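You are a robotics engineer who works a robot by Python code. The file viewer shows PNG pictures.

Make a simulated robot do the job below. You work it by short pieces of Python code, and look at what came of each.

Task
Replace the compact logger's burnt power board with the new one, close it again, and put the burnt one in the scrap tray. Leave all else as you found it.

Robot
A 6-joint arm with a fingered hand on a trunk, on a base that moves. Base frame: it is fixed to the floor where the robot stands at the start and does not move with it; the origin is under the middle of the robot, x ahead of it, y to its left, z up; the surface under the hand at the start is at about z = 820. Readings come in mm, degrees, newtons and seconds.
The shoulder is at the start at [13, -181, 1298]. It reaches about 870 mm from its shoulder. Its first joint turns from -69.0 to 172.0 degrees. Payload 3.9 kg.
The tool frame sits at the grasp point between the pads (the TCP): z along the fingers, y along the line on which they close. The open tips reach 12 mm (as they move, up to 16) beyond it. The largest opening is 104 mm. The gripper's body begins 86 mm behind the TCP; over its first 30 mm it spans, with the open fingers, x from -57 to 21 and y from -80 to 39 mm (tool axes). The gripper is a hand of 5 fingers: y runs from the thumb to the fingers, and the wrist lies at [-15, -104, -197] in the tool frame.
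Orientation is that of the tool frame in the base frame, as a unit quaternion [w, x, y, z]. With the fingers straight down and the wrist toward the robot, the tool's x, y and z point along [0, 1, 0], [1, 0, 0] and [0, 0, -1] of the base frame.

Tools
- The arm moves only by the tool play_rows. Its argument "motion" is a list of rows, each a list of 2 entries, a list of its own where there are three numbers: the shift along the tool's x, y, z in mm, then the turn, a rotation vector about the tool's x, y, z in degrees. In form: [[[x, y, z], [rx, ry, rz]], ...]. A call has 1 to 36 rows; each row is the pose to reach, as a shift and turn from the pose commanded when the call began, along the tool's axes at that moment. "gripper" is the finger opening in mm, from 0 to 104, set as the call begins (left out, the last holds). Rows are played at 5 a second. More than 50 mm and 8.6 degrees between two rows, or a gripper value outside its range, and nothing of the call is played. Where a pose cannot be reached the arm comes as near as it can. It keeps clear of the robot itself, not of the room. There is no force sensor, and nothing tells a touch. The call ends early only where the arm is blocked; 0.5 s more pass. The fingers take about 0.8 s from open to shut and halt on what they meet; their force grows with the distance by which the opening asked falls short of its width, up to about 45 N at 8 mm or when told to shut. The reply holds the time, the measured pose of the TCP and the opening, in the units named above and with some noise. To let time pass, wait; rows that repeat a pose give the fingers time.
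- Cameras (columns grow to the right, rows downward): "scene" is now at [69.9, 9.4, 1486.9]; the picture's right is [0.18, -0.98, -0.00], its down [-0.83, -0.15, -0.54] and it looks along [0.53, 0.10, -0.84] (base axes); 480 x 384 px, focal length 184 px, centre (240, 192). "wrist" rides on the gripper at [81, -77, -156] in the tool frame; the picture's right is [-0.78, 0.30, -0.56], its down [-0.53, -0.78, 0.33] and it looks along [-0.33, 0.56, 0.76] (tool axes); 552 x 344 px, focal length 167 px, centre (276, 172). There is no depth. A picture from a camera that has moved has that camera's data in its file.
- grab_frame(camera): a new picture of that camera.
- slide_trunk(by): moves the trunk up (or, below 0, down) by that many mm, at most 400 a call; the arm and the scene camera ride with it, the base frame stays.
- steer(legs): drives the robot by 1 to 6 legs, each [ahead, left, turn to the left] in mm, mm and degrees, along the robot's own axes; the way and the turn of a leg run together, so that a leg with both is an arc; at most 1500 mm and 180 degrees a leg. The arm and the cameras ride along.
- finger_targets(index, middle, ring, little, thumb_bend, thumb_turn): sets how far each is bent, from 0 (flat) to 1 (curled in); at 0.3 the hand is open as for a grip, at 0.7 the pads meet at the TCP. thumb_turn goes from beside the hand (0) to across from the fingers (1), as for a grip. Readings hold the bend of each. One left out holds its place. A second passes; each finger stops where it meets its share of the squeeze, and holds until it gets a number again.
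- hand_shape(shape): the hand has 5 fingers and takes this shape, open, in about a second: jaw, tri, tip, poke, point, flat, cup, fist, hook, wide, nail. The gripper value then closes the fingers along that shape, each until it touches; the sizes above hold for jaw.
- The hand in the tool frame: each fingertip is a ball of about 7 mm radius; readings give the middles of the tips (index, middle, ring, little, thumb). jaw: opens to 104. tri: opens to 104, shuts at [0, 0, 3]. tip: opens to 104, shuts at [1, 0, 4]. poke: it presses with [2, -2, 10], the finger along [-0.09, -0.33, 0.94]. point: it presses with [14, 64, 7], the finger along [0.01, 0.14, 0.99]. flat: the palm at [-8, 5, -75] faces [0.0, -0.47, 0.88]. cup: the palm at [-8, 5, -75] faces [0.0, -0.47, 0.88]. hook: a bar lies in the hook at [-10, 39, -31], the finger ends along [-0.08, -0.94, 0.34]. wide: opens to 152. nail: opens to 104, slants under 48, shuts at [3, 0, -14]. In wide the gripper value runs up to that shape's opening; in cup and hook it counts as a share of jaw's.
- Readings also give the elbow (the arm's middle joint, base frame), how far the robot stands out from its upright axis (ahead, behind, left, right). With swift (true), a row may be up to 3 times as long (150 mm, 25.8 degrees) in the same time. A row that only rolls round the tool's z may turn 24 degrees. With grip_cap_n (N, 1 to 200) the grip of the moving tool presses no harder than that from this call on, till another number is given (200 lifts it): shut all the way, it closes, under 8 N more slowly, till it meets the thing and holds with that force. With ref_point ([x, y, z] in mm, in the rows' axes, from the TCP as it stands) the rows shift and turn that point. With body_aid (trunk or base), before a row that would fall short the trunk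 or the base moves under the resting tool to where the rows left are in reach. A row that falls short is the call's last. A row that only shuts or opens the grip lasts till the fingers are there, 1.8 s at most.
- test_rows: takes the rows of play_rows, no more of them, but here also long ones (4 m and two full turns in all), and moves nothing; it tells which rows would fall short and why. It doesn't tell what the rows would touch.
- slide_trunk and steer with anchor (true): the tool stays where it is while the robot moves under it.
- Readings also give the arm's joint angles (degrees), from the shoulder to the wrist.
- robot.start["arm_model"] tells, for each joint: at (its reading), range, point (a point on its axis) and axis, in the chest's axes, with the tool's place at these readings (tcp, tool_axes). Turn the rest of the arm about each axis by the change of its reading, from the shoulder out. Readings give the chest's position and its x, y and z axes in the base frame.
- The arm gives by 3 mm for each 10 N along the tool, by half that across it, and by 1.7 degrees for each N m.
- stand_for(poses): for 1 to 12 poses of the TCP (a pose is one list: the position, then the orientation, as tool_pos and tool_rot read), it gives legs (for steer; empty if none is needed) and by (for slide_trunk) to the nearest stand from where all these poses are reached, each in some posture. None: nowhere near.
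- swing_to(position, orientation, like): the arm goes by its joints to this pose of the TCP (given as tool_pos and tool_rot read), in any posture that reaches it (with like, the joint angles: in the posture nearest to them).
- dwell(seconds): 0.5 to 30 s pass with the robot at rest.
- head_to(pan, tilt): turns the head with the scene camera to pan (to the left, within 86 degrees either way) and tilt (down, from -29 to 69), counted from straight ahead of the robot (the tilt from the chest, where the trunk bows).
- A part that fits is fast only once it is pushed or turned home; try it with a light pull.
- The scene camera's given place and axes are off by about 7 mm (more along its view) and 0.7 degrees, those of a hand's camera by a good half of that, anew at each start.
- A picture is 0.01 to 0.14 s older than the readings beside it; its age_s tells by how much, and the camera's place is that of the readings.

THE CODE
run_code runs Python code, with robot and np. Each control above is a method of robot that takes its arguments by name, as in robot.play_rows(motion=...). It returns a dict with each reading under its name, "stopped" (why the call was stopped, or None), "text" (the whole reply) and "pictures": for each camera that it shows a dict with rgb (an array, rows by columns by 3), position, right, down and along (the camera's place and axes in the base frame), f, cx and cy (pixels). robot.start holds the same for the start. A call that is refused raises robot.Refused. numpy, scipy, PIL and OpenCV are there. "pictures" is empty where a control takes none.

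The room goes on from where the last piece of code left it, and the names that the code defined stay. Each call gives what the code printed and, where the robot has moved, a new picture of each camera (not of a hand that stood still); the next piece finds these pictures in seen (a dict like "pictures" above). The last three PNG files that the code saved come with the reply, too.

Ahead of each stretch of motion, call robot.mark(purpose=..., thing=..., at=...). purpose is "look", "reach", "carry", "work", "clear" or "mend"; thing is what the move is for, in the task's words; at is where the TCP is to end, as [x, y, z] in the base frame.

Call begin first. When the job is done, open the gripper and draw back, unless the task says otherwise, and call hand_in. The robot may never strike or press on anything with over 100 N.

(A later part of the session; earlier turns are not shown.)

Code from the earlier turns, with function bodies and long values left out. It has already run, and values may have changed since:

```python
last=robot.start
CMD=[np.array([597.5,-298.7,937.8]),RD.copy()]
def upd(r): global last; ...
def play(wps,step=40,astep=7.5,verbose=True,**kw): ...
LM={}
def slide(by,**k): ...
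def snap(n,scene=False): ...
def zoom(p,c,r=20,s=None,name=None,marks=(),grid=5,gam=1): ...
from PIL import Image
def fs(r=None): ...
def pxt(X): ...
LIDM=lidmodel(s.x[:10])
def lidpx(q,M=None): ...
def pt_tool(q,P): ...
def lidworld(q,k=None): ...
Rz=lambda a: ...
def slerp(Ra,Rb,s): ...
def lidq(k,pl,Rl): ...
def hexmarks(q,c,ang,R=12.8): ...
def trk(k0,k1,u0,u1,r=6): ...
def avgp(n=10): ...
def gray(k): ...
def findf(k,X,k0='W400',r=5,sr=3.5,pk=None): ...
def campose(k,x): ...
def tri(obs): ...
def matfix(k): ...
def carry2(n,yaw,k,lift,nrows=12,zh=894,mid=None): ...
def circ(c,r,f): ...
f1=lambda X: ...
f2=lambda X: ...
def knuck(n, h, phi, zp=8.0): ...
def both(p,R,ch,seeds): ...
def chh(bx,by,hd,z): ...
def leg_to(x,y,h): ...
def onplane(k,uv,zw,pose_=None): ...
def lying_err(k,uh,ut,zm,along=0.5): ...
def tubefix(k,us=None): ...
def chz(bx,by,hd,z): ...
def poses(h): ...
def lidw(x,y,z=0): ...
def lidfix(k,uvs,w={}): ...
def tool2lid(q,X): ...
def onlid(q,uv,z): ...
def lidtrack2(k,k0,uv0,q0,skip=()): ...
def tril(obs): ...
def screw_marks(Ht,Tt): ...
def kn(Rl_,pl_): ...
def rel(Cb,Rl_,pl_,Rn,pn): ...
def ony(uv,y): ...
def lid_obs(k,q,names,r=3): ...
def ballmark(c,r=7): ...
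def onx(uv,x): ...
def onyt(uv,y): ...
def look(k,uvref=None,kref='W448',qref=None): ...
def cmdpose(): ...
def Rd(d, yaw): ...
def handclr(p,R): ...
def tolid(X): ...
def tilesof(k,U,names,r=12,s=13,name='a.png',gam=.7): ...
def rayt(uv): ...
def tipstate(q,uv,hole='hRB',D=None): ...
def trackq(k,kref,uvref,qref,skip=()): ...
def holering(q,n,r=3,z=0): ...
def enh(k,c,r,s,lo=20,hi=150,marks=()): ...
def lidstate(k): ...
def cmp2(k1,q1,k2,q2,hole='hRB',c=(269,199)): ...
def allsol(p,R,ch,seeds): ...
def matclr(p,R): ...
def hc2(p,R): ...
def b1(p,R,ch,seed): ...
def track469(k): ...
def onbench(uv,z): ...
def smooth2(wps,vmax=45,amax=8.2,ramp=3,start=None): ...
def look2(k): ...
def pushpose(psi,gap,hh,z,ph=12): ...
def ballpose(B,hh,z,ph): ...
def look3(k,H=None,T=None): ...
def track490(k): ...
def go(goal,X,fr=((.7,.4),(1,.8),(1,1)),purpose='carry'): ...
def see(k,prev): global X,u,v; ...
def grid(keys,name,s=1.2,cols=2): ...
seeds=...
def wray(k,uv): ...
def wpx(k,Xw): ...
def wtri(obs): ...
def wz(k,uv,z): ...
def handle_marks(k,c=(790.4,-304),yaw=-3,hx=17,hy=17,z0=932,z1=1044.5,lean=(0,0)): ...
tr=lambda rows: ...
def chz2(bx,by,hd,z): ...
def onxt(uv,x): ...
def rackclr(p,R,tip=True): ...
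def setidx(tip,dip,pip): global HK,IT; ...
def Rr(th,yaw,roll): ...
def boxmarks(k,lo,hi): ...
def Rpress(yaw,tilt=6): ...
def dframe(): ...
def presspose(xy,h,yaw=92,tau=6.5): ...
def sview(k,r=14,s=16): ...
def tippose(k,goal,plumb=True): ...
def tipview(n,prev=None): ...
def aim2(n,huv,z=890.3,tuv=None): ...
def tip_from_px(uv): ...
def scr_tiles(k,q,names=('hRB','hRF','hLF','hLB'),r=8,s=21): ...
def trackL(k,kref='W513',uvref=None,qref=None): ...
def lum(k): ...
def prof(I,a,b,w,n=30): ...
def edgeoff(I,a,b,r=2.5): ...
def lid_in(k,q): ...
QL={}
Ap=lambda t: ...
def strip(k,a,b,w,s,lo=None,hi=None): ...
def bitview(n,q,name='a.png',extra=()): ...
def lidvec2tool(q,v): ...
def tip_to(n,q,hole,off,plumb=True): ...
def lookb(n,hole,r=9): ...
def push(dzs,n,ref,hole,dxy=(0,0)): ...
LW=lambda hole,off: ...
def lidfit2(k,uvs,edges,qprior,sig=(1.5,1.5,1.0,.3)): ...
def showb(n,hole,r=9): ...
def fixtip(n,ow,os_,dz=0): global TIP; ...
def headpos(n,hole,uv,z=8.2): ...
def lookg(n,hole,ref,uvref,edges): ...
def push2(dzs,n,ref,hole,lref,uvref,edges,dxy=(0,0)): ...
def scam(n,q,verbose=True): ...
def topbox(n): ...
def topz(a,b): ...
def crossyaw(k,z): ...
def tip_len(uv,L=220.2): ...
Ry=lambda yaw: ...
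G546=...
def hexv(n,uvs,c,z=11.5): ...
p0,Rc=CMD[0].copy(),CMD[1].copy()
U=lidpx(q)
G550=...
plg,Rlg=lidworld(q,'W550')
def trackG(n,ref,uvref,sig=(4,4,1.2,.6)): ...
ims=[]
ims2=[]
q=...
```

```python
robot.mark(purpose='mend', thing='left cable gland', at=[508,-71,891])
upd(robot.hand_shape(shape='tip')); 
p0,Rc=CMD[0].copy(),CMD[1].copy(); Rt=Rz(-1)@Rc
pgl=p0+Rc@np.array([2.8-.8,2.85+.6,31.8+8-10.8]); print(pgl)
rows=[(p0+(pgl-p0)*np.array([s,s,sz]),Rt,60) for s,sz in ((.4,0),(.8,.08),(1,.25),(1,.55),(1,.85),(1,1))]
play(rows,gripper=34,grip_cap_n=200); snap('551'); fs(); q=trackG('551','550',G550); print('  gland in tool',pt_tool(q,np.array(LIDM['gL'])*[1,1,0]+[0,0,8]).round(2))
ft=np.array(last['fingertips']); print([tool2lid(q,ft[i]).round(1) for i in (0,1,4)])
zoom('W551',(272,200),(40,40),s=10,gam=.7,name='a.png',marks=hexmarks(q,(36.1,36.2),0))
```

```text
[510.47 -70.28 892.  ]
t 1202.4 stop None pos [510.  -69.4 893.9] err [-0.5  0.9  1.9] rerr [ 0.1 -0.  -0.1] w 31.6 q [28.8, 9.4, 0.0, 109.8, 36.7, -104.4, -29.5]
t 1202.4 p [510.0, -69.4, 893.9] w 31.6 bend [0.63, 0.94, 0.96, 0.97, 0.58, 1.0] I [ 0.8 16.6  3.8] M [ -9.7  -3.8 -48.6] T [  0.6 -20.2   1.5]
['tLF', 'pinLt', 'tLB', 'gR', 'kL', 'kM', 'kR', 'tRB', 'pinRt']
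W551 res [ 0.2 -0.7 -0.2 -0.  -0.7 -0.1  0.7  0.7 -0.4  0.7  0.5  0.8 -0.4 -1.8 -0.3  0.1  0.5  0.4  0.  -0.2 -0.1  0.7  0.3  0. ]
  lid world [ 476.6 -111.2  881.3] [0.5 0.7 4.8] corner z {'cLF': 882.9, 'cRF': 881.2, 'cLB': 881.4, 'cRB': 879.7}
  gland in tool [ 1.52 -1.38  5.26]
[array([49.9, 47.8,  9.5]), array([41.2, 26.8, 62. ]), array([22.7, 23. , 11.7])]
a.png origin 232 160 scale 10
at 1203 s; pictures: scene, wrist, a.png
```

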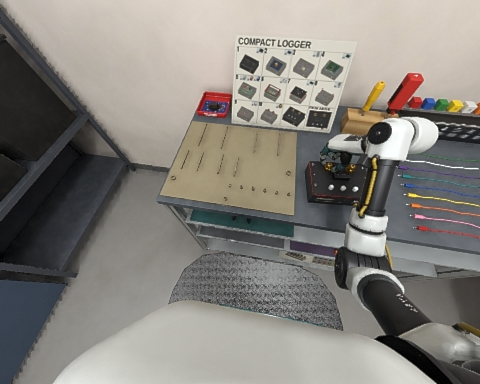

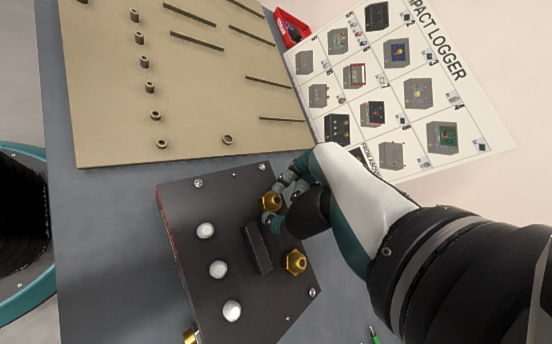

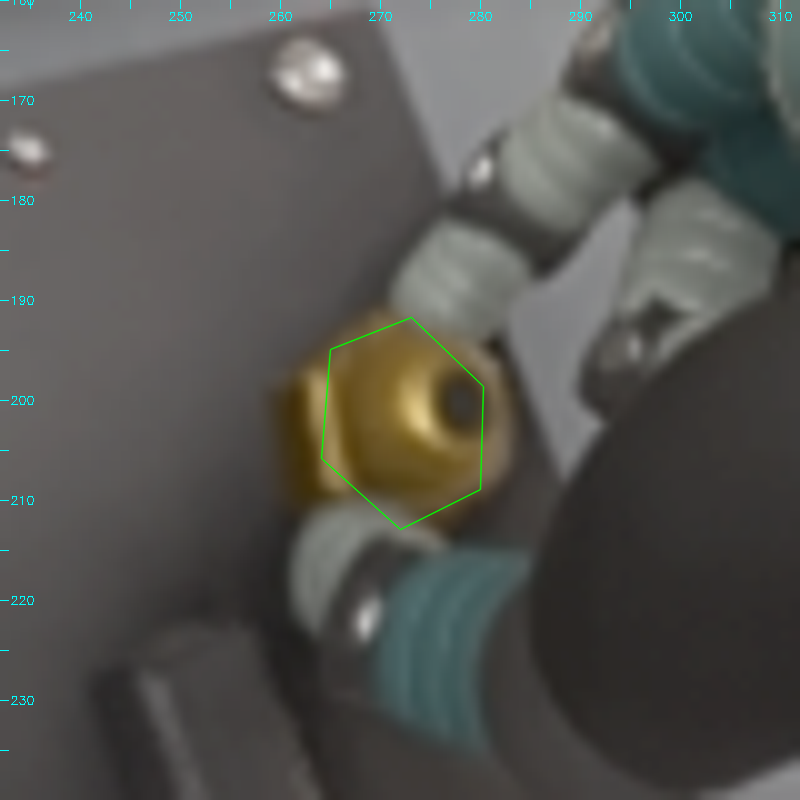

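```python
p0,Rc=CMD[0].copy(),CMD[1].copy(); pgl=p0+Rc@np.array([.8,0,3.6])
play([(p0+(pgl-p0)*s,Rc,60) for s in (.5,1,1)],gripper=38); snap('552'); fs()
play([(pgl,Rc,60)]*3,gripper=0,grip_cap_n=25); snap('553'); fs()
ims=[];ims2=[]
def gview(ns):
    ims=[];ims2=[]
    for n in ns:
        q=QL.get(n); q=trackG(n,'550',G550) if q is None else q; print('  gland in tool',pt_tool(q,np.array(LIDM['gL'])*[1,1,0]+[0,0,8]).round(2)); c=pxt(pt_tool(q,(36.1,36.2,11)))[0]
        ims.append(zoom('W'+n,c,(20,20),s=11,gam=.8,grid=1)); ims2.append(zoom('W'+n,c,(20,20),s=11,gam=.8,grid=1,marks=hexmarks(q,(36.1,36.2),0)))
    ft=np.array(last['fingertips']); print([(tool2lid(q,ft[i])-[36.1,36.2,0]).round(1) for i in (0,4)])
    Image.fromarray(np.vstack([np.hstack(ims),np.hstack(ims2)])).save('a.png')
gview(['552','553'])
```

```text
t 1207.4 stop None pos [511.5 -70.1 895. ] err [ 1.6 -0.4  6.6] rerr [ 0.1 -0.1 -0.2] w 37.8 q [28.8, 9.3, 0.0, 109.8, 36.4, -104.1, -29.7]
t 1207.4 p [511.5, -70.1, 895.0] w 37.8 bend [0.55, 0.93, 0.95, 0.96, 0.56, 1.0] I [-0.2 25.9  3.6] M [ -8.9  -4.  -48.4] T [ -0.2 -27.7   3.3]
t 1209.1 stop None pos [513.2 -73.  895.5] err [ 3.3 -3.3  7.1] rerr [-0.1 -0.2 -0.2] w 17.3 q [29.0, 9.4, 0.0, 109.7, 36.2, -104.2, -29.7]
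t 1209.1 p [513.2, -73.0, 895.5] w 17.3 bend [0.63, 0.93, 0.95, 0.96, 0.63, 1.0] I [ 0.9 15.8  4.1] M [ -9.3  -3.  -47.4] T [ -0.7 -19.2   3.2]
['tLF', 'pinLt', 'tLB', 'gR', 'kL', 'kM', 'kR', 'tRB', 'pinRt']
W552 res [ 0.1 -0.6 -0.4 -0.1 -0.4 -0.2  0.8  0.6 -0.3  0.9  0.   0.4  0.4 -1.9 -0.4  0.2  0.1  0.8 -0.1 -0.  -0.1  0.6  0.4  0.3]
  lid world [ 475.7 -110.4  881.4] [0.4 0.7 5. ] corner z {'cLF': 882.8, 'cRF': 881.4, 'cLB': 881.3, 'cRB': 879.9}
  gland in tool [ 0.64 -2.45  5.52]
['tLF', 'pinLt', 'tLB', 'gR', 'kL', 'kM', 'kR', 'tRB', 'pinRt']
W553 res [ 0.  -1.2 -0.2  0.1 -0.3  0.7  0.9  0.9 -1.   0.9  0.1  0.8  0.2 -2.1 -0.3 -0.   0.4  0.3  0.1 -0.2 -0.1  0.8  0.4  0.2]
  lid world [ 477.2 -111.7  881.4] [0.5 0.8 4.9] corner z {'cLF': 883.1, 'cRF': 881.5, 'cLB': 881.4, 'cRB': 879.7}
  gland in tool [ 3.87 -1.52  6.11]
[array([14.9,  9.4, 10.1]), array([-10.2, -15.1,  10.9])]
at 1209 s; pictures: scene, wrist, a.png
```

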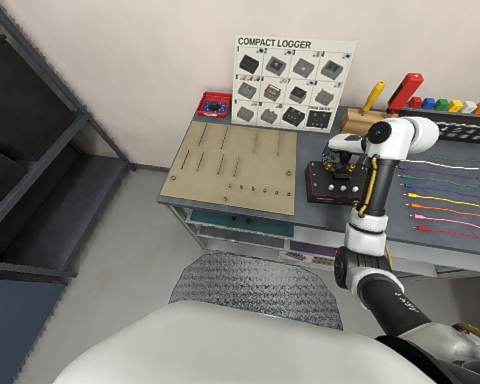

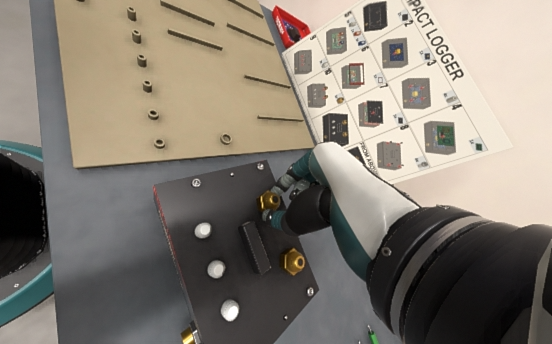

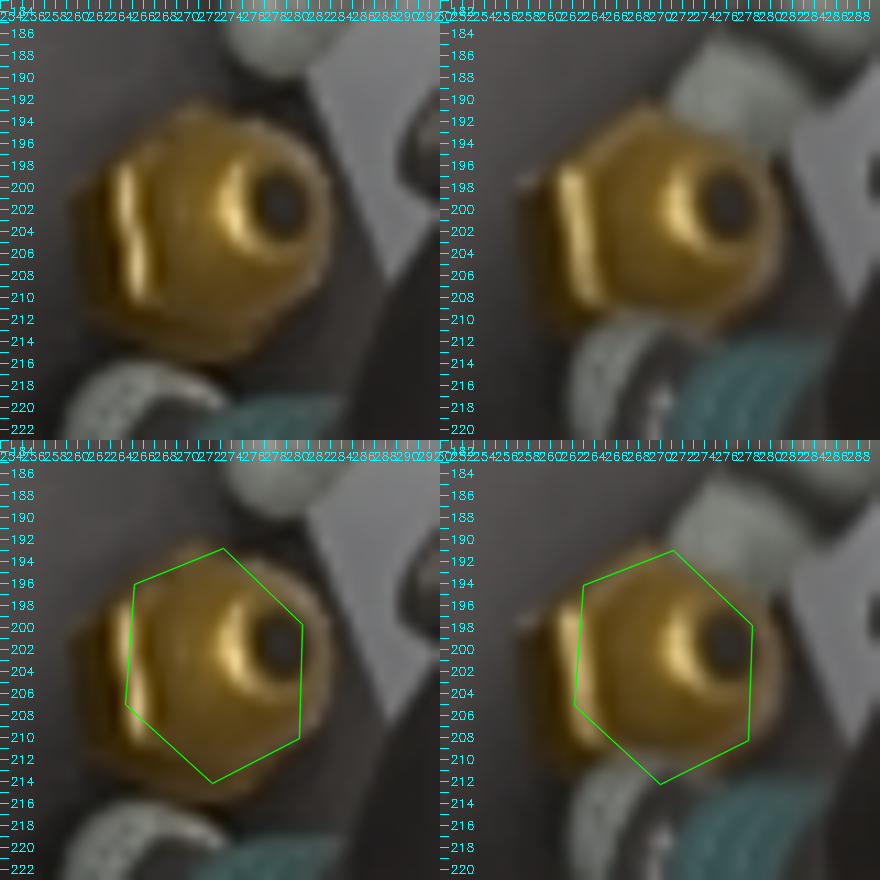

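```python
p0,Rc=CMD[0].copy(),CMD[1].copy(); pgl=np.r_[p0[:2]+(Rc@np.array([.3,-.8,0]))[:2],895.3]
play([(p0+(pgl-p0)*s,Rc,60) for s in (.6,1,1)],gripper=30); snap('554'); fs()
play([(pgl,Rc,60)]*3,gripper=0,grip_cap_n=25); snap('555'); fs()
gview(['554','555'])
```

```text
t 1211.4 stop None pos [508.5 -70.5 896.5] err [-0.6 -0.4  1.2] rerr [ 0.1  0.2 -0.1] w 30.6 q [28.7, 9.6, 0.0, 110.3, 37.0, -104.7, -29.3]
t 1211.4 p [508.5, -70.5, 896.5] w 30.6 bend [0.57, 0.93, 0.95, 0.97, 0.57, 1.0] I [ 0.2 23.7  4.1] M [ -9.   -4.2 -46.7] T [  1.6 -25.9   3.4]
t 1213.8 stop None pos [510.  -68.7 896.6] err [0.9 1.4 1.3] rerr [0.3 0.  0. ] w 3.5 q [28.8, 9.5, 0.0, 110.4, 37.1, -104.6, -29.2]
t 1213.8 p [510.0, -68.7, 896.6] w 3.5 bend [0.7, 0.94, 0.96, 0.97, 0.74, 1.0] I [2.4 7.1 3. ] M [ -7.5  -3.7 -49. ] T [-4.6  3.4 -0.8]
[]
Traceback (most recent call last):
  File "code758", line 8, in trackG
    print(list(o)); QL[n]=lidfit2(k,o,[],q0,sig=sig); lidworld(QL[n],k); return QL[n]
                          ~~~~~~~^^^^^^^^^^^^^^^^^^^
  File "code720", line 13, in lidfit2
    s=least_squares(f,q); q=s.x
  File "code720", line 12, in f
    return np.r_[((pj(x,P)-UU)/.3).ravel(),[(pj(x,m)[0]-u_)@nn/.15 for m,u_,nn in EL],dl/np.array([sig[0],sig[1],sig[2]])/(3 if it==0 else 1.5),logR(rv(x[3:])@rv(qprior[3:]).T)/sig[3]]
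                   ~~^^^^^
  File "code720", line 4, in <lambda>
    pj=lambda x,Pn: pxt((np.atleast_2d(np.array(Pn,float))@rv(x[3:]).T)@R0T.T+x[:3])
                         ~~~~~~~~~~~~~~~~~~~~~~~~~~~~~~~~~^~~~~~~~~~~~
ValueError: matmul: Input operand 1 has a mismatch in its core dimension 0, with gufunc signature (n?,k),(k,m?)->(n?,m?) (size 3 is different from 0)
at 1214 s; pictures: scene, wrist
```

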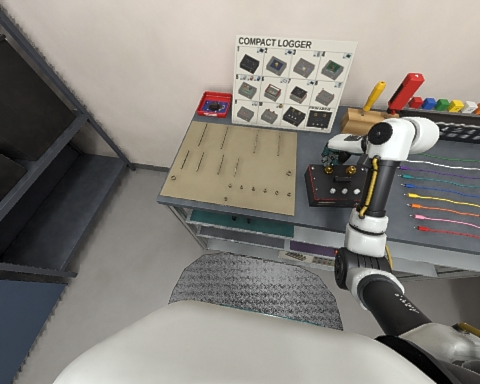

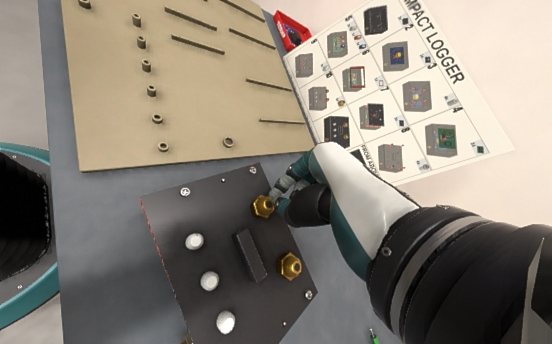

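```python
Image.fromarray(np.hstack([zoom(k,(240,245),(88,95),s=4,gam=.7,grid=10) for k in ('W554','W555')])).save('a.png')
Image.fromarray(np.hstack([zoom(k,(340,185),(45,32),s=5,gam=.7,grid=10) for k in ('S546','S550')]+[zoom(seen['scene'],(340,185),(45,32),s=5,gam=.7,grid=10)])).save('b.png')
```

```text
at 1214 s; pictures: a.png, b.png
```

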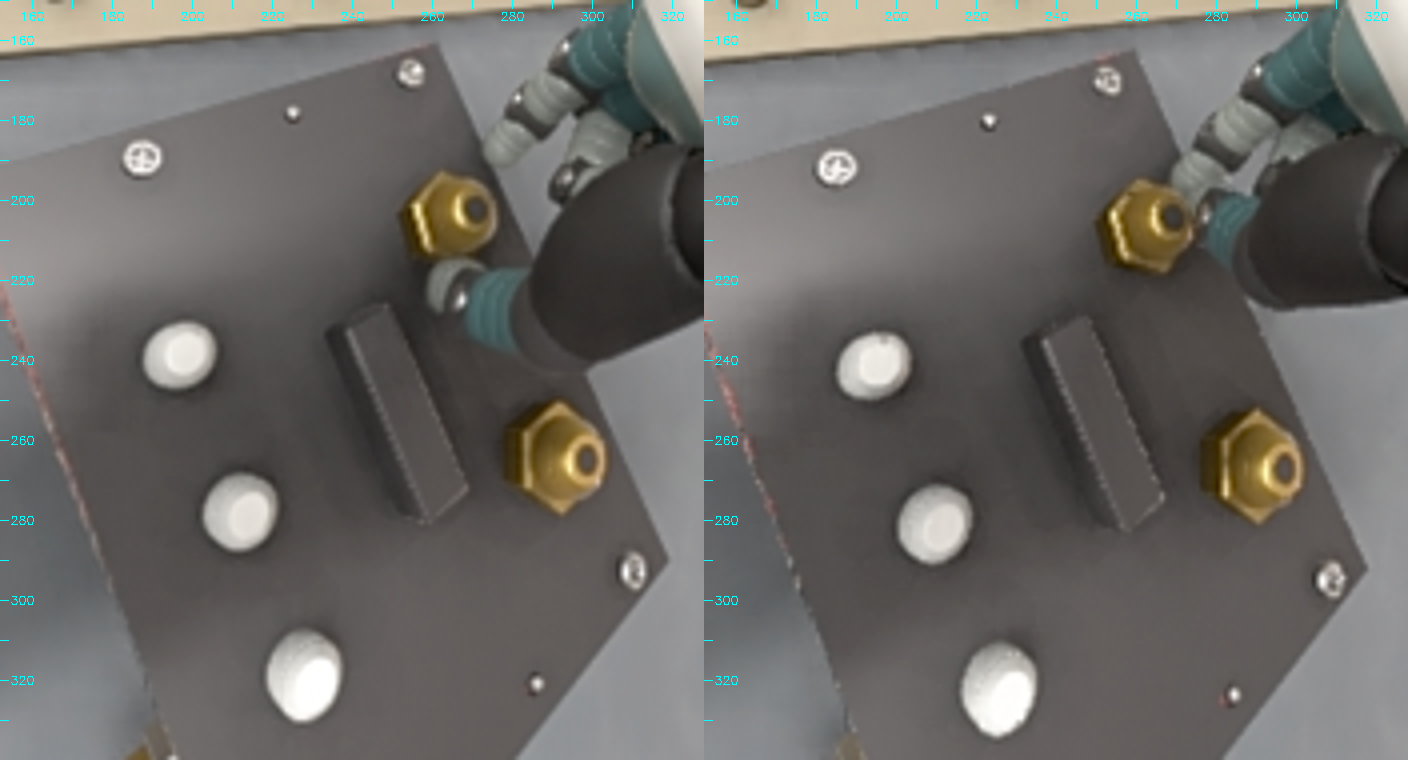

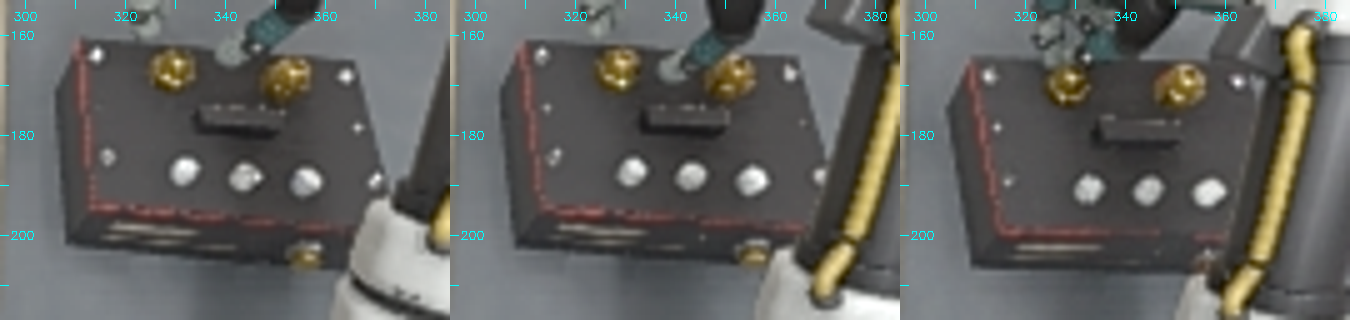

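```python
G555={'tLF':(185,191.6),'pinLt':(223.3,180.2),'tLB':(252.8,170),'gL':(269.2,204.1),'gR':(296.6,267),'kL':(194.4,241.5),'kM':(209.8,281),'kR':(225.5,322.3),'tRB':(308.4,294.8),'pinRt':(284.3,323.6),'cLB':(259.7,162.3),'cRB':(318,292.2)}
q=lidfit2('W555',G555,[],lidq('W555',plg+[-12,0,0],Rz(4)@Rlg),sig=(15,15,1.2,3)); QL['555']=q; pl5,Rl5=lidworld(q,'W555')
print('gland in tool',pt_tool(q,np.array(LIDM['gL'])*[1,1,0]+[0,0,8]).round(2))
S0=np.array([LM[n][:2] for n in ('sRB','sRF','sLF','sLB')]); e=(S0[0]-S0[1])+(S0[3]-S0[2]); y0=np.degrees(np.arctan2(e[1],e[0])); c0=S0.mean(0)-(Rz(y0)@[7.9,0,0])[:2]; print('start centre',c0,'yaw',y0)
ims=[zoom('W555',c,(17,17),s=14,gam=.8,grid=1,marks=m) for c,m in (((263,206),()),((263,206),hexmarks(q,(36.1,36.2),0)),((290,266),()),((290,266),hexmarks(q,(36.1,-36.2),0)))]
Image.fromarray(np.vstack([np.hstack(ims[:2]),np.hstack(ims[2:])])).save('a.png')
```

```text
W555 res [ 0.3  1.5  0.4 -0.3  1.2  1.1  0.1 -0.8  2.1 -0.1 -1.3 -0.1 -1.  -0.4  0.5 -0.9  0.3  1.7  0.   1.1 -0.9 -0.6 -1.7 -2.1  0.1 -0.1 -0.3  0.1  0.1 -0.3]
  lid world [ 467.4 -111.2  880.9] [0.3 0.5 7.9] corner z {'cLF': 882.1, 'cRF': 881.0, 'cLB': 880.9, 'cRB': 879.8}
gland in tool [ 9.22 -9.89  7.98]
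start centre [ 475.89 -109.03] yaw 4.370102622237025
at 1214 s; pictures: a.png
```

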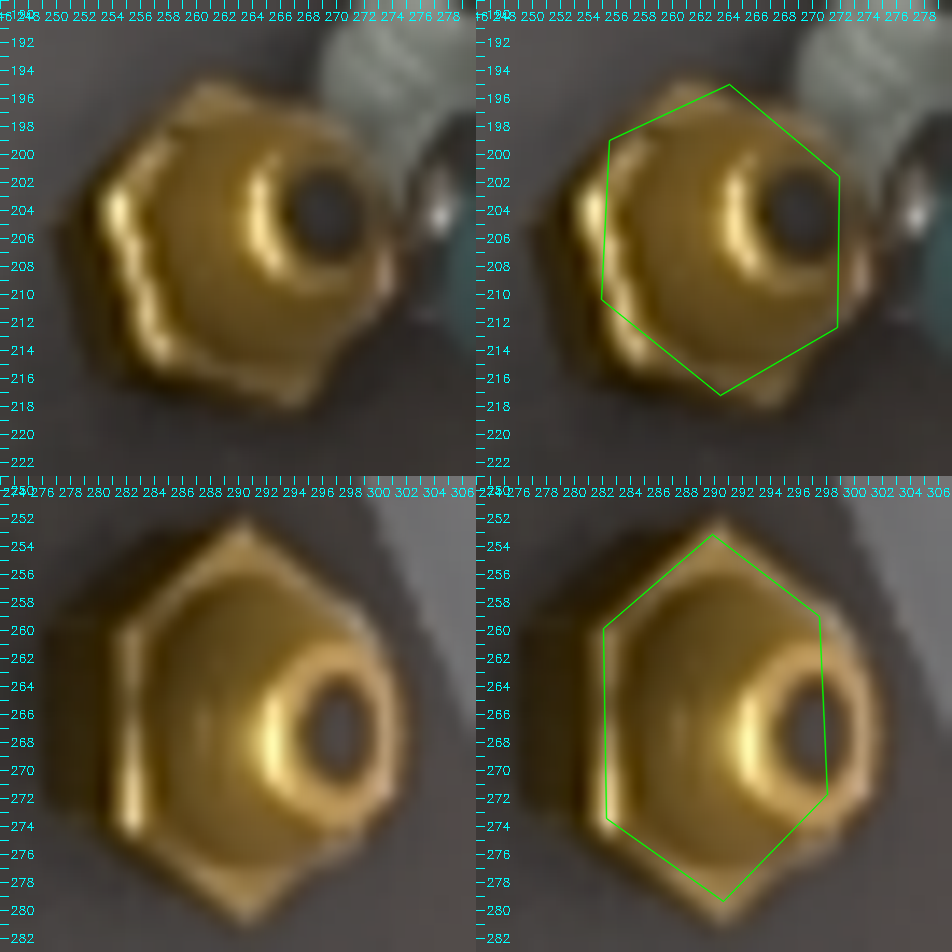

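```python
print(hexv('555',[(254.2,203.8),(257.4,214),(267,217.5),(260.7,195.3)],(36.1,36.2)))
GW=pl5+Rl5@np.array([36.1,36.2,0]); print(GW)
for dz in (0,45,90):
    ch=chz(-3.3,118.6,.3,1202+dz); print(dz,[allsol(np.r_[GW[:2],z],Ry(y),ch,seeds[:2]) for z,y in ((925,82),(896,82),(896,52))])
p0,Rc=CMD[0].copy(),CMD[1].copy()
play([(p0+np.array(d),Rc,60) for d in ((.5,-.5,4),(1,-1,12),(1,-1,20),(1,-1,24))]); fs()
```

```text
[(26.7, 12.4), (22.1, 12.7), (20.1, 13.6), (21.2, 12.6)]
[498.22 -70.4  880.85]
0 [[], [], [(9, [28, 12, 112, 42, -106, -31], 63)]]
45 [[(1, [34, 12, 96, 54, -114, -58], 92)], [(4, [32, 12, 94, 52, -111, -62], 63)], [(16, [24, 10, 106, 39, -99, -37], 63)]]
90 [[(6, [31, 11, 89, 50, -109, -65], 92)], [(9, [30, 10, 86, 48, -106, -68], 63)], [(22, [21, 9, 99, 37, -93, -42], 63)]]
t 1215.2 stop None pos [510.  -71.9 918.3] err [-0.1 -0.8 -1. ] rerr [0.3 0.1 0.1] w 2.4 q [31.2, 10.1, 0.0, 111.4, 38.1, -107.5, -27.2]
t 1215.2 p [510.0, -71.9, 918.3] w 2.4 bend [0.74, 0.98, 1.0, 1.0, 0.75, 1.0] I [ 4.6 -4.3 -1.5] M [ -8.9  -2.2 -53.8] T [-5.4  5.8 -2.3]
at 1215 s; pictures: scene, wrist
```

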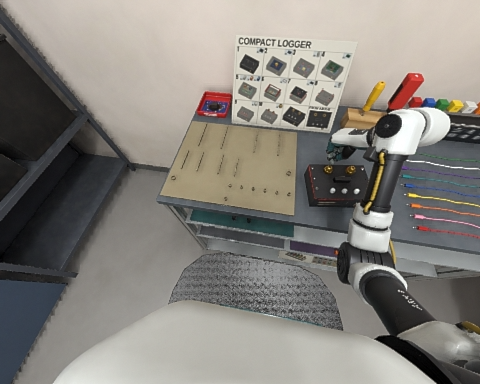

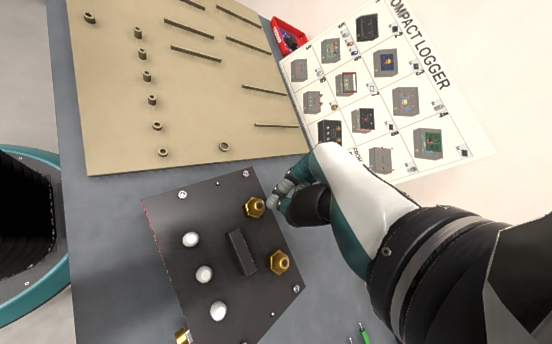

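```python
slide(88,anchor=True)
p0,Rc=CMD[0].copy(),CMD[1].copy(); RG3=Ry(82); ph=np.r_[GW[:2],921.]
rows=smooth2([(p0+(ph-p0)*.5+[0,0,3],slerp(Rc,RG3,.5)),(ph,RG3)],ramp=1); t=tr(rows+[(ph-[0,0,25],RG3),(ph-[0,0,25],Ry(50))]); print(len(rows),t[:200])
if t.startswith('every'):
    upd(robot.hand_shape(shape='tri'))
    play(rows,astep=8.55,gripper=34,grip_cap_n=200); snap('556',True); fs(); print(last['fingertips'])
    q=lidq('W556',pl5,Rl5); U=lidpx(q)
    zoom('W556',(250,205),(75,70),s=7,gam=.7,marks=[U[n] for n in ('cRB','cLB','cLF','cRF','gL','gR','kL','kM','kR','pinLt','pinRt','tRB','tLF','tLB')],name='a.png'); print({n:U[n].round(1) for n in U})
```

```text
None [510.2, -71.7, 917.0] [-0.002, 0.366, 0.931, 0.001] [-26.5, 119.3, 1291.2] [[0.9999, 0.0027, -0.0125], [-0.0027, 1.0, 0.0023], [0.0125, -0.0022, 0.9999]] [164.7, -103.5, 998.3] [22.7, 8.0, 0.0, 100.9, 34.1, -94.4, -36.6] [-395.0, 62.0]
6 every row is in reach
fingertips at the last pose, as now bent (base frame): [[489.0, -75.0, 899.0], [505.0, -75.0, 950.0], [514.0, -90.0, 961.0], [522.0, -98.0, 966.0], [508.0, -67.0, 899.0]]
t 1220.0 stop None pos [499.  -69.6 922.2] err [0.8 0.8 1.2] rerr [ 0.1 -0.1 -0.3] w 33.3 q [30.7, 10.6, 0.0, 90.6, 49.6, -109.2, -64.5]
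t 1220.0 p [499.0, -69.6, 922.2] w 33.3 bend [0.57, 0.57, 0.95, 0.96, 0.57, 1.0] I [ 8.3 22.8  3.1] M [-8.5 23.9  4.2] T [ -0.1 -24.8   2.8]
[[8.3, 22.8, 3.1], [-8.5, 23.9, 4.2], [-24.8, -7.2, -54.7], [-35.8, -7.1, -62.3], [-0.1, -24.8, 2.8]]
a.png origin 175 135 scale 7
{'hLB': array([268.1, 179.8]), 'hLF': array([215.4, 162.4]), 'hRF': array([172.2, 325.4]), 'hRB': array([254.1, 315. ]), 'pinL': array([243.9, 171.8]), 'pinR': array([218. , 319.6]), 'cLB': array([277.4, 177.7]), 'cRF': array([120. , 346.3]), 'cLF': array([190.5, 147.4]), 'cRB': array([266.2, 323. ]), 'kL': array([200.1, 193.2]), 'kM': array([190.6, 226.5]), 'kR': array([179.2, 266.6]), 'gL': array([266.5, 204.4]), 'gR': array([259.8, 270.6]), 'pinLt': array([244.4, 171.4]), 'pinRt': array([218.5, 320.1]), 'sLB': array([270.6, 178.4]), 'sRF': array([173. , 328.6]), 'bLF': array([183.4, 165.1]), 'bRF': array([128.8, 318.1]), 'bLB': array([258.7, 187.3]), 'tRB': array([255.5, 316. ]), 'tLF': array([216.1, 161.5]), 'tLB': array([269.2, 179.1]), 'tRF': array([172.6, 326.8])}
at 1220 s; pictures: scene, wrist, a.png
```

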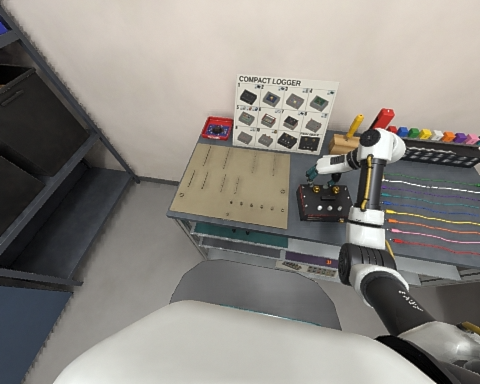

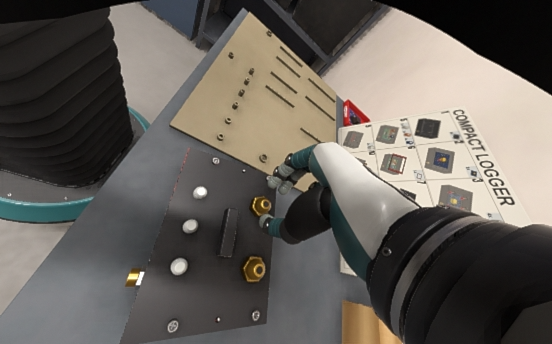

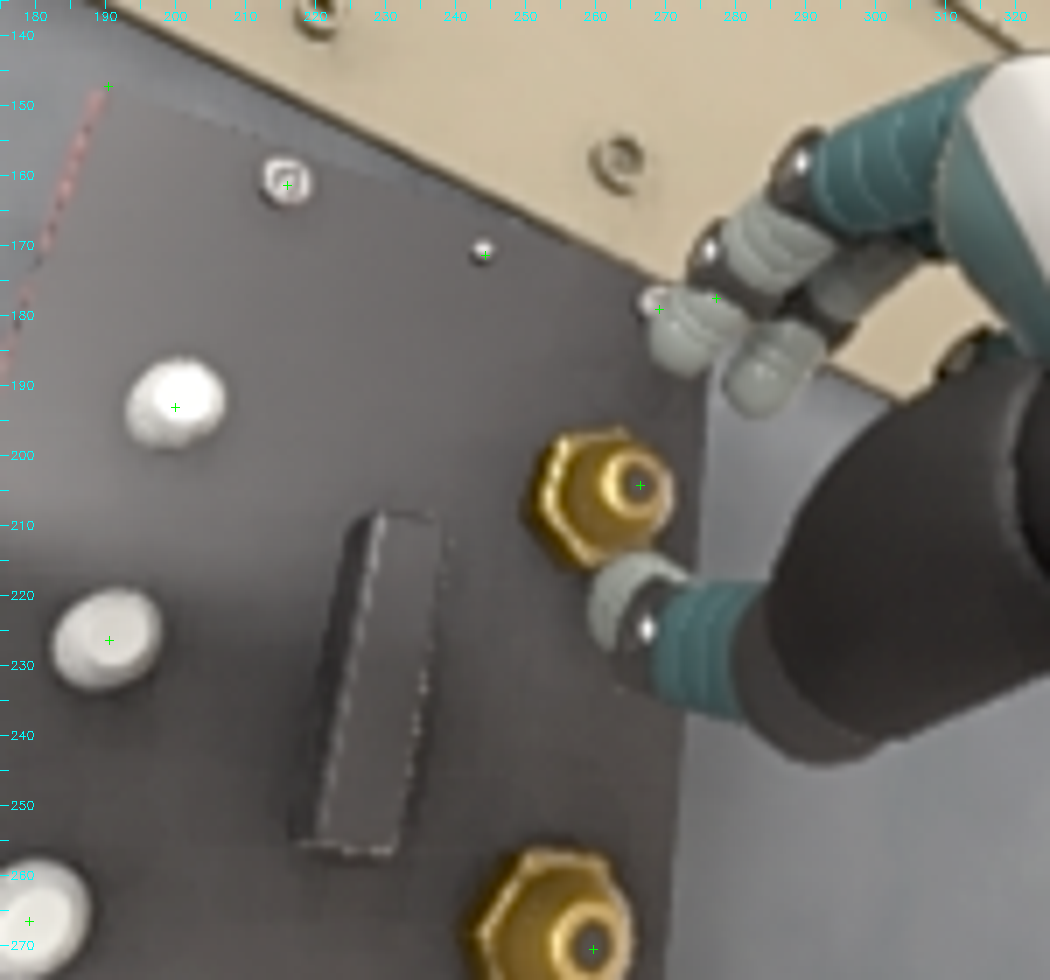

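```python
G556={'tLF':(215.9,160.9),'pinLt':(244,170.7),'gL':(266.3,204.3),'gR':(259.4,270),'kL':(200,192.6),'kM':(190.2,226.2),'kR':(179,266.4)}
U=lidpx(q); G556.update({'tRB':(255.7,315.3),'tRF':(172.7,326.2)})
q=lidfit2('W556',G556,[],lidq('W556',pl5,Rl5),sig=(3,3,1.2,.6)); QL['556']=q; lidworld(q,'W556'); gt=pt_tool(q,np.array([36.1,36.2,8])); print(gt)
p0,Rc=CMD[0].copy(),CMD[1].copy(); pgl=p0+Rc@(gt-[0,-.6,7.0]); print(pgl)
play(smooth2([(pgl,Rc)],vmax=12,ramp=2)); snap('557'); fs()
def gview(ns,ref='556',uv=None):
    ims=[];ims2=[]
    for n in ns:
        q=QL.get(n); q=trackG(n,ref,uv or G556) if q is None else q; print('  gland in tool',pt_tool(q,np.array([36.1,36.2,8])).round(2)); c=pxt(pt_tool(q,(36.1,36.2,11)))[0]
        ims.append(zoom('W'+n,c,(20,20),s=11,gam=.8,grid=1)); ims2.append(zoom('W'+n,c,(20,20),s=11,gam=.8,grid=1,marks=hexmarks(q,(36.1,36.2),0)))
    ft=np.array(last['fingertips']); print([(tool2lid(q,ft[i])-[36.1,36.2,0]).round(1) for i in (0,1,4)])
    Image.fromarray(np.vstack([np.hstack(ims),np.hstack(ims2)])).save('a.png')
gview(['557'])
```

```text
W556 res [-0.4  0.1  0.5  0.7  0.1 -1.2  1.   0.3 -0.7  0.5  0.5  0.   0.2 -0.5 -0.9 -0.2 -0.3  0.2 -0.1  0.1  0.1  0.1 -0.4  0.3]
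  lid world [ 467.  -110.8  881.1] [0.6 0.5 8.1] corner z {'cLF': 882.6, 'cRF': 880.8, 'cLB': 881.5, 'cRB': 879.6}
[ 0.96 -0.13 33.28]
[497.34 -69.81 894.72]
t 1221.3 stop None pos [496.9 -68.6 894.9] err [-0.4  1.2  0.2] rerr [-0.1 -0.2 -0.4] w 34.0 q [29.3, 10.0, 0.0, 87.8, 47.9, -106.2, -67.5]
t 1221.3 p [496.9, -68.6, 894.9] w 34.0 bend [0.57, 0.57, 0.95, 0.96, 0.56, 1.0] I [ 9.5 24.3  3.7] M [-8.5 23.9  4.2] T [ -0.1 -24.8   2.8]
['tLF', 'pinLt', 'gR', 'kL', 'kM', 'kR', 'tRB']
W557 res [ 0.2 -0.5  0.  -0.   0.4 -0.2  0.1  1.  -1.8  0.1  1.3 -0.7 -0.3  0.4 -0.1  0.1  0.1  0.5  0.  -0.1]
  lid world [ 466.6 -110.3  881.4] [0.6 0.9 8. ] corner z {'cLF': 883.4, 'cRF': 881.3, 'cLB': 881.5, 'cRB': 879.4}
  gland in tool [-0.4  -0.84  6.54]
[array([-2.5, 26.9, 10.5]), array([14.7, 21.5, 10.3]), array([ -7.1, -22.9,  11.9])]
at 1221 s; pictures: scene, wrist, a.png
```

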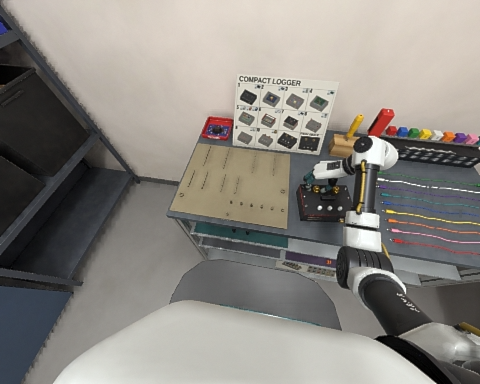

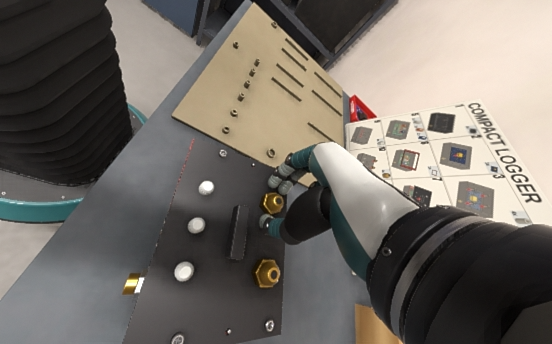

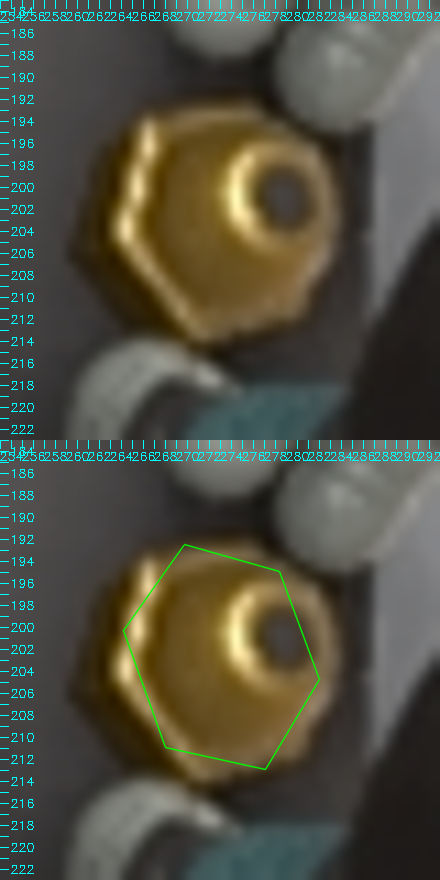

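```python
pgl,Rc=CMD[0].copy(),CMD[1].copy(); RC0=Rc.copy()
play([(pgl+[0,0,.4],Rc,60)]*3,gripper=0,grip_cap_n=15); snap('558'); fs(); pgl=CMD[0].copy()
ft=np.array(last['fingertips']); ok=np.linalg.norm(ft[4][:2]-(ft[0][:2]+ft[1][:2])/2)>24; print(ok)
if ok:
    play([(pgl,Rz(-a)@RC0,60) for a in (2,5,9,12)]); snap('559'); fs(); gview(['558','559'])
else: gview(['558'])
```

```text
t 1223.3 stop None pos [497.8 -69.4 895.1] err [ 0.5  0.4 -0. ] rerr [-0.  -0.2 -0.4] w 18.3 q [29.4, 10.0, 0.0, 87.8, 47.9, -106.2, -67.5]
t 1223.3 p [497.8, -69.4, 895.1] w 18.3 bend [0.65, 0.67, 1.0, 1.0, 0.61, 1.0] I [ 8.3 14.5  4.4] M [-9.6 12.2  3.2] T [  0.1 -18.3   3. ]
True
t 1224.8 stop None pos [498.  -69.8 895.2] err [0.7 0.  0.1] rerr [-0.  -0.2 -0. ] w 17.0 q [25.6, 10.1, 0.0, 93.3, 45.0, -100.7, -57.3]
t 1224.8 p [498.0, -69.8, 895.2] w 17.0 bend [0.66, 0.67, 1.0, 1.0, 0.62, 1.0] I [ 8.3 13.2  4. ] M [-9.6 12.2  3.2] T [ -2.1 -17.3   2.2]
['tLF', 'pinLt', 'gR', 'kL', 'kM', 'kR', 'tRB']
W558 res [-0.1 -0.6 -0.5 -1.   0.1  0.2 -0.   1.3 -0.9  0.1  1.5 -1.1 -0.4  0.8 -0.1  0.1 -0.   0.5  0.2 -0.1]
  lid world [ 466.6 -110.1  881.1] [0.5 0.9 8. ] corner z {'cLF': 882.9, 'cRF': 881.2, 'cLB': 881.0, 'cRB': 879.3}
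  gland in tool [ 0.44 -0.6   7.22]
['tLF', 'pinLt', 'gR', 'kL', 'kM', 'kR', 'tRB']
W559 res [-0.  -0.2  0.1 -1.   1.2 -0.4 -0.7  2.2 -0.   0.2  0.  -1.8 -0.6  1.   0.1 -0.1 -0.   1.5  0.7  0.4]
  lid world [ 467.5 -111.3  881. ] [0.5 1.5 8.3] corner z {'cLF': 883.7, 'cRF': 881.8, 'cLB': 880.3, 'cRB': 878.4}
  gland in tool [ 0.48 -0.9   7.18]
[array([-0.3, 16.2, 11. ]), array([15. ,  6.8, 12.3]), array([ -5.6, -15.6,  13. ])]
at 1225 s; pictures: scene, wrist, a.png
```

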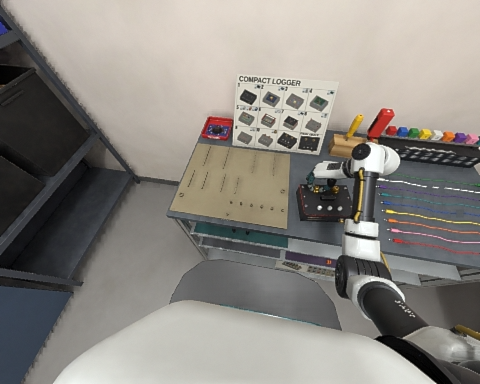

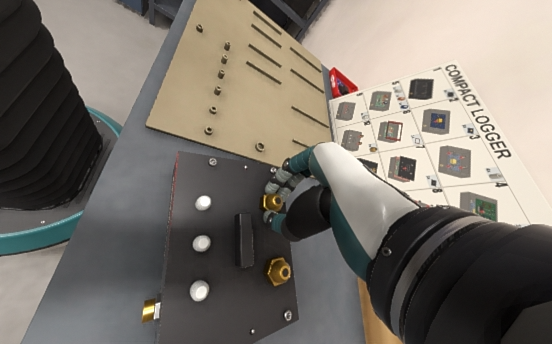

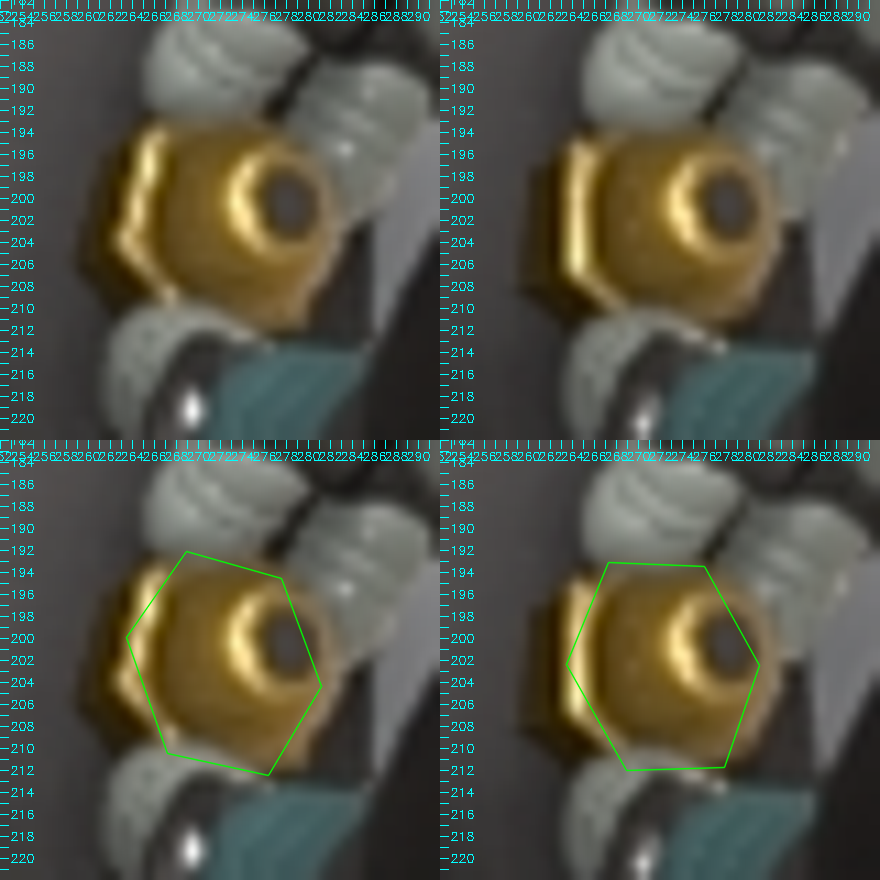

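```python
G559={n:tuple(lidpx(QL['559'])[n]) for n in ('tLF','pinLt','gR','kL','kM','kR','tRB','tRF','pinRt')}
play([(pgl,Rz(-a)@RC0,60) for a in (14,17,21,24)]); snap('560'); fs(); gview(['559','560'],'559',G559)
```

```text
t 1226.0 stop None pos [498.5 -70.  896.7] err [ 1.2 -0.2  1.6] rerr [ 0.1 -0.   0.4] w 16.0 q [22.1, 9.5, 0.0, 98.1, 40.5, -95.9, -47.1]
t 1226.0 p [498.5, -70.0, 896.7] w 16.0 bend [0.66, 0.67, 1.0, 1.0, 0.62, 1.0] I [ 8.3 13.2  4. ] M [-7.9 12.5  3.5] T [ -3.6 -17.9   1.8]
  gland in tool [ 0.48 -0.9   7.18]
['tLF', 'pinLt', 'gR', 'kL', 'kM', 'kR', 'tRB', 'tRF', 'pinRt']
W560 res [  0.4   2.   -0.8   0.3   2.   -2.2   0.9   1.9   3.1  -0.1   2.8  -1.5   1.4  -4.1 -10.8   6.2   2.3  -4.1   0.    0.1   0.1  -0.5  -0.9  -0.1]
  lid world [ 467.6 -110.7  881.3] [0.8 1.  8.3] corner z {'cLF': 883.6, 'cRF': 881.0, 'cLB': 881.5, 'cRB': 879.0}
  gland in tool [ 0.48 -0.46  6.84]
[array([ 2.7, 15.5, 10.7]), array([14.7,  4.6, 11.6]), array([ -8.2, -15.9,  13.1])]
at 1226 s; pictures: scene, wrist, a.png
```

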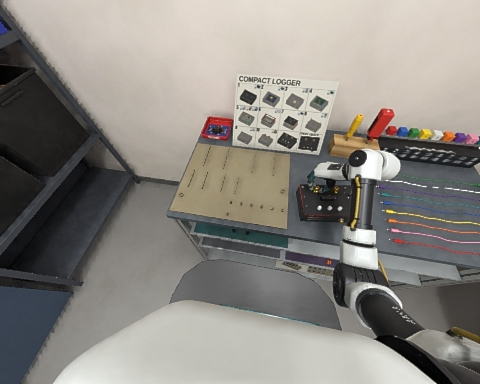

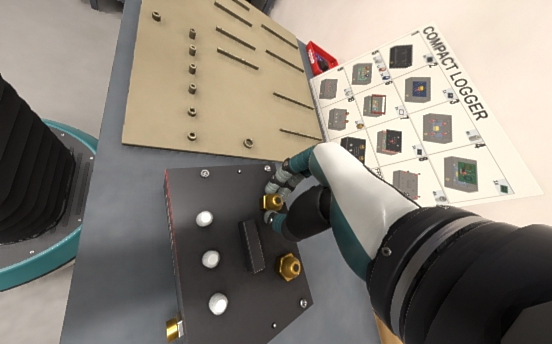

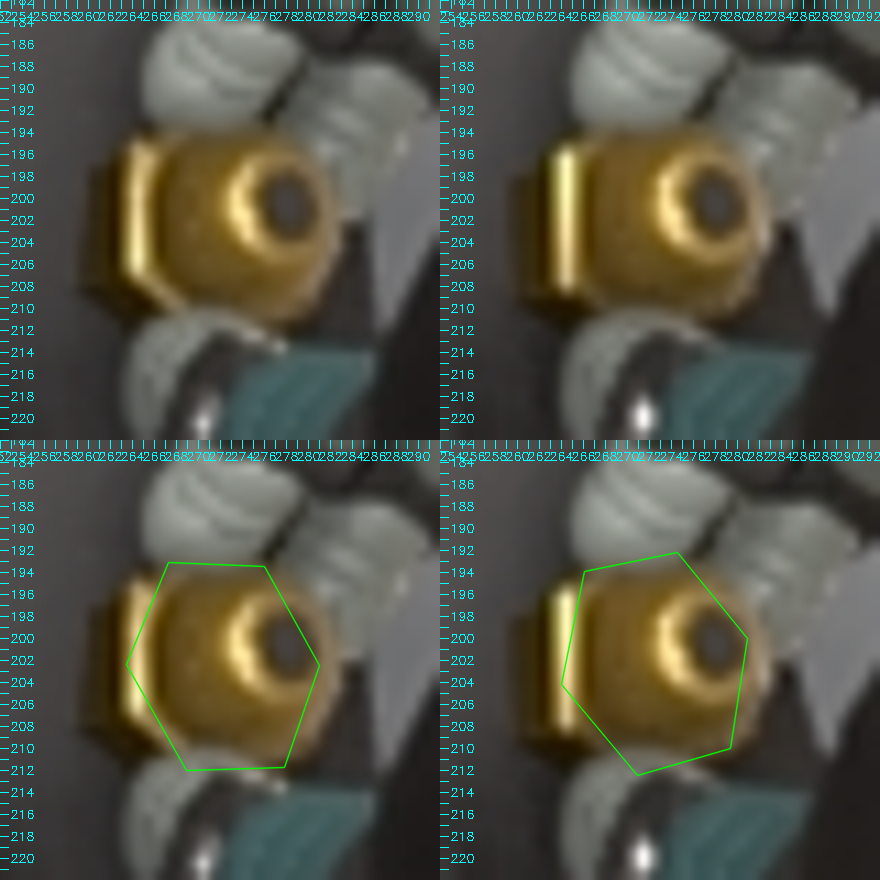

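```python
G559={n:v_ for n,v_ in G559.items() if n not in ('tRF',)}
G550b={n:G550[n] for n in ('tLF','pinLt','gR','kL','kM','kR','tRB','pinRt')}
play([(pgl,Rz(-a)@RC0,60) for a in (26,29,32,34)]); snap('561'); fs()
QL['561']=None; q0=lidq('W561',*lid_in('W560',QL['560'])); 
def trackH(n,prev,ref,uvref):
    k='W'+n; qref=QL[ref]; q0=lidq(k,*lid_in('W'+prev,QL[prev])); U=lidpx(q0); U0=lidpx(qref); o={}
    for m in uvref:
        try: c,uu=trk('W'+ref,k,uvref[m],U[m]+np.array(uvref[m])-U0[m],r=9 if m[0]=='k' else 5)
        except Exception as e: continue
        if c>0.7 and np.linalg.norm(uu-U[m])<6: o[m]=uu-(np.array(uvref[m])-U0[m])
    QL[n]=lidfit2(k,o,[],q0,sig=(4,4,1.2,.8)); lidworld(QL[n],k); return QL[n]
G555b={n:G555[n] for n in ('tLF','pinLt','gR','kL','kM','kR','tRB','pinRt')}
trackH('561','560','555',G555b); gview(['560','561'])
```

```text
t 1227.0 stop None pos [498.9 -69.9 896.1] err [ 1.6 -0.1  1. ] rerr [-0.1 -0.1  0.7] w 16.8 q [19.7, 7.9, 0.0, 101.4, 34.4, -92.5, -39.1]
t 1227.0 p [498.9, -69.9, 896.1] w 16.8 bend [0.66, 0.67, 1.0, 1.0, 0.62, 1.0] I [ 8.2 13.4  2.9] M [-7.9 12.5  3.5] T [ -3.6 -17.9   1.8]
W561 res [ 0.3 -0.2 -0.   0.7 -0.4  0.   0.9 -1.  -0.7  0.2 -0.4  1.6  0.2 -0.4  0.3 -1.1 -0.3 -0.1 -0.2 -1.  -0.5 -1. ]
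  lid world [ 466.  -111.3  881. ] [0.4 0.1 7.5] corner z {'cLF': 881.8, 'cRF': 880.4, 'cLB': 881.5, 'cRB': 880.2}
  gland in tool [ 0.48 -0.46  6.84]
  gland in tool [ 0.86 -0.54  7.15]
[array([ 5.7, 14.7, 12.2]), array([15.6,  2. , 11.7]), array([-10.2, -14.7,  13.4])]
at 1227 s; pictures: scene, wrist, a.png
```

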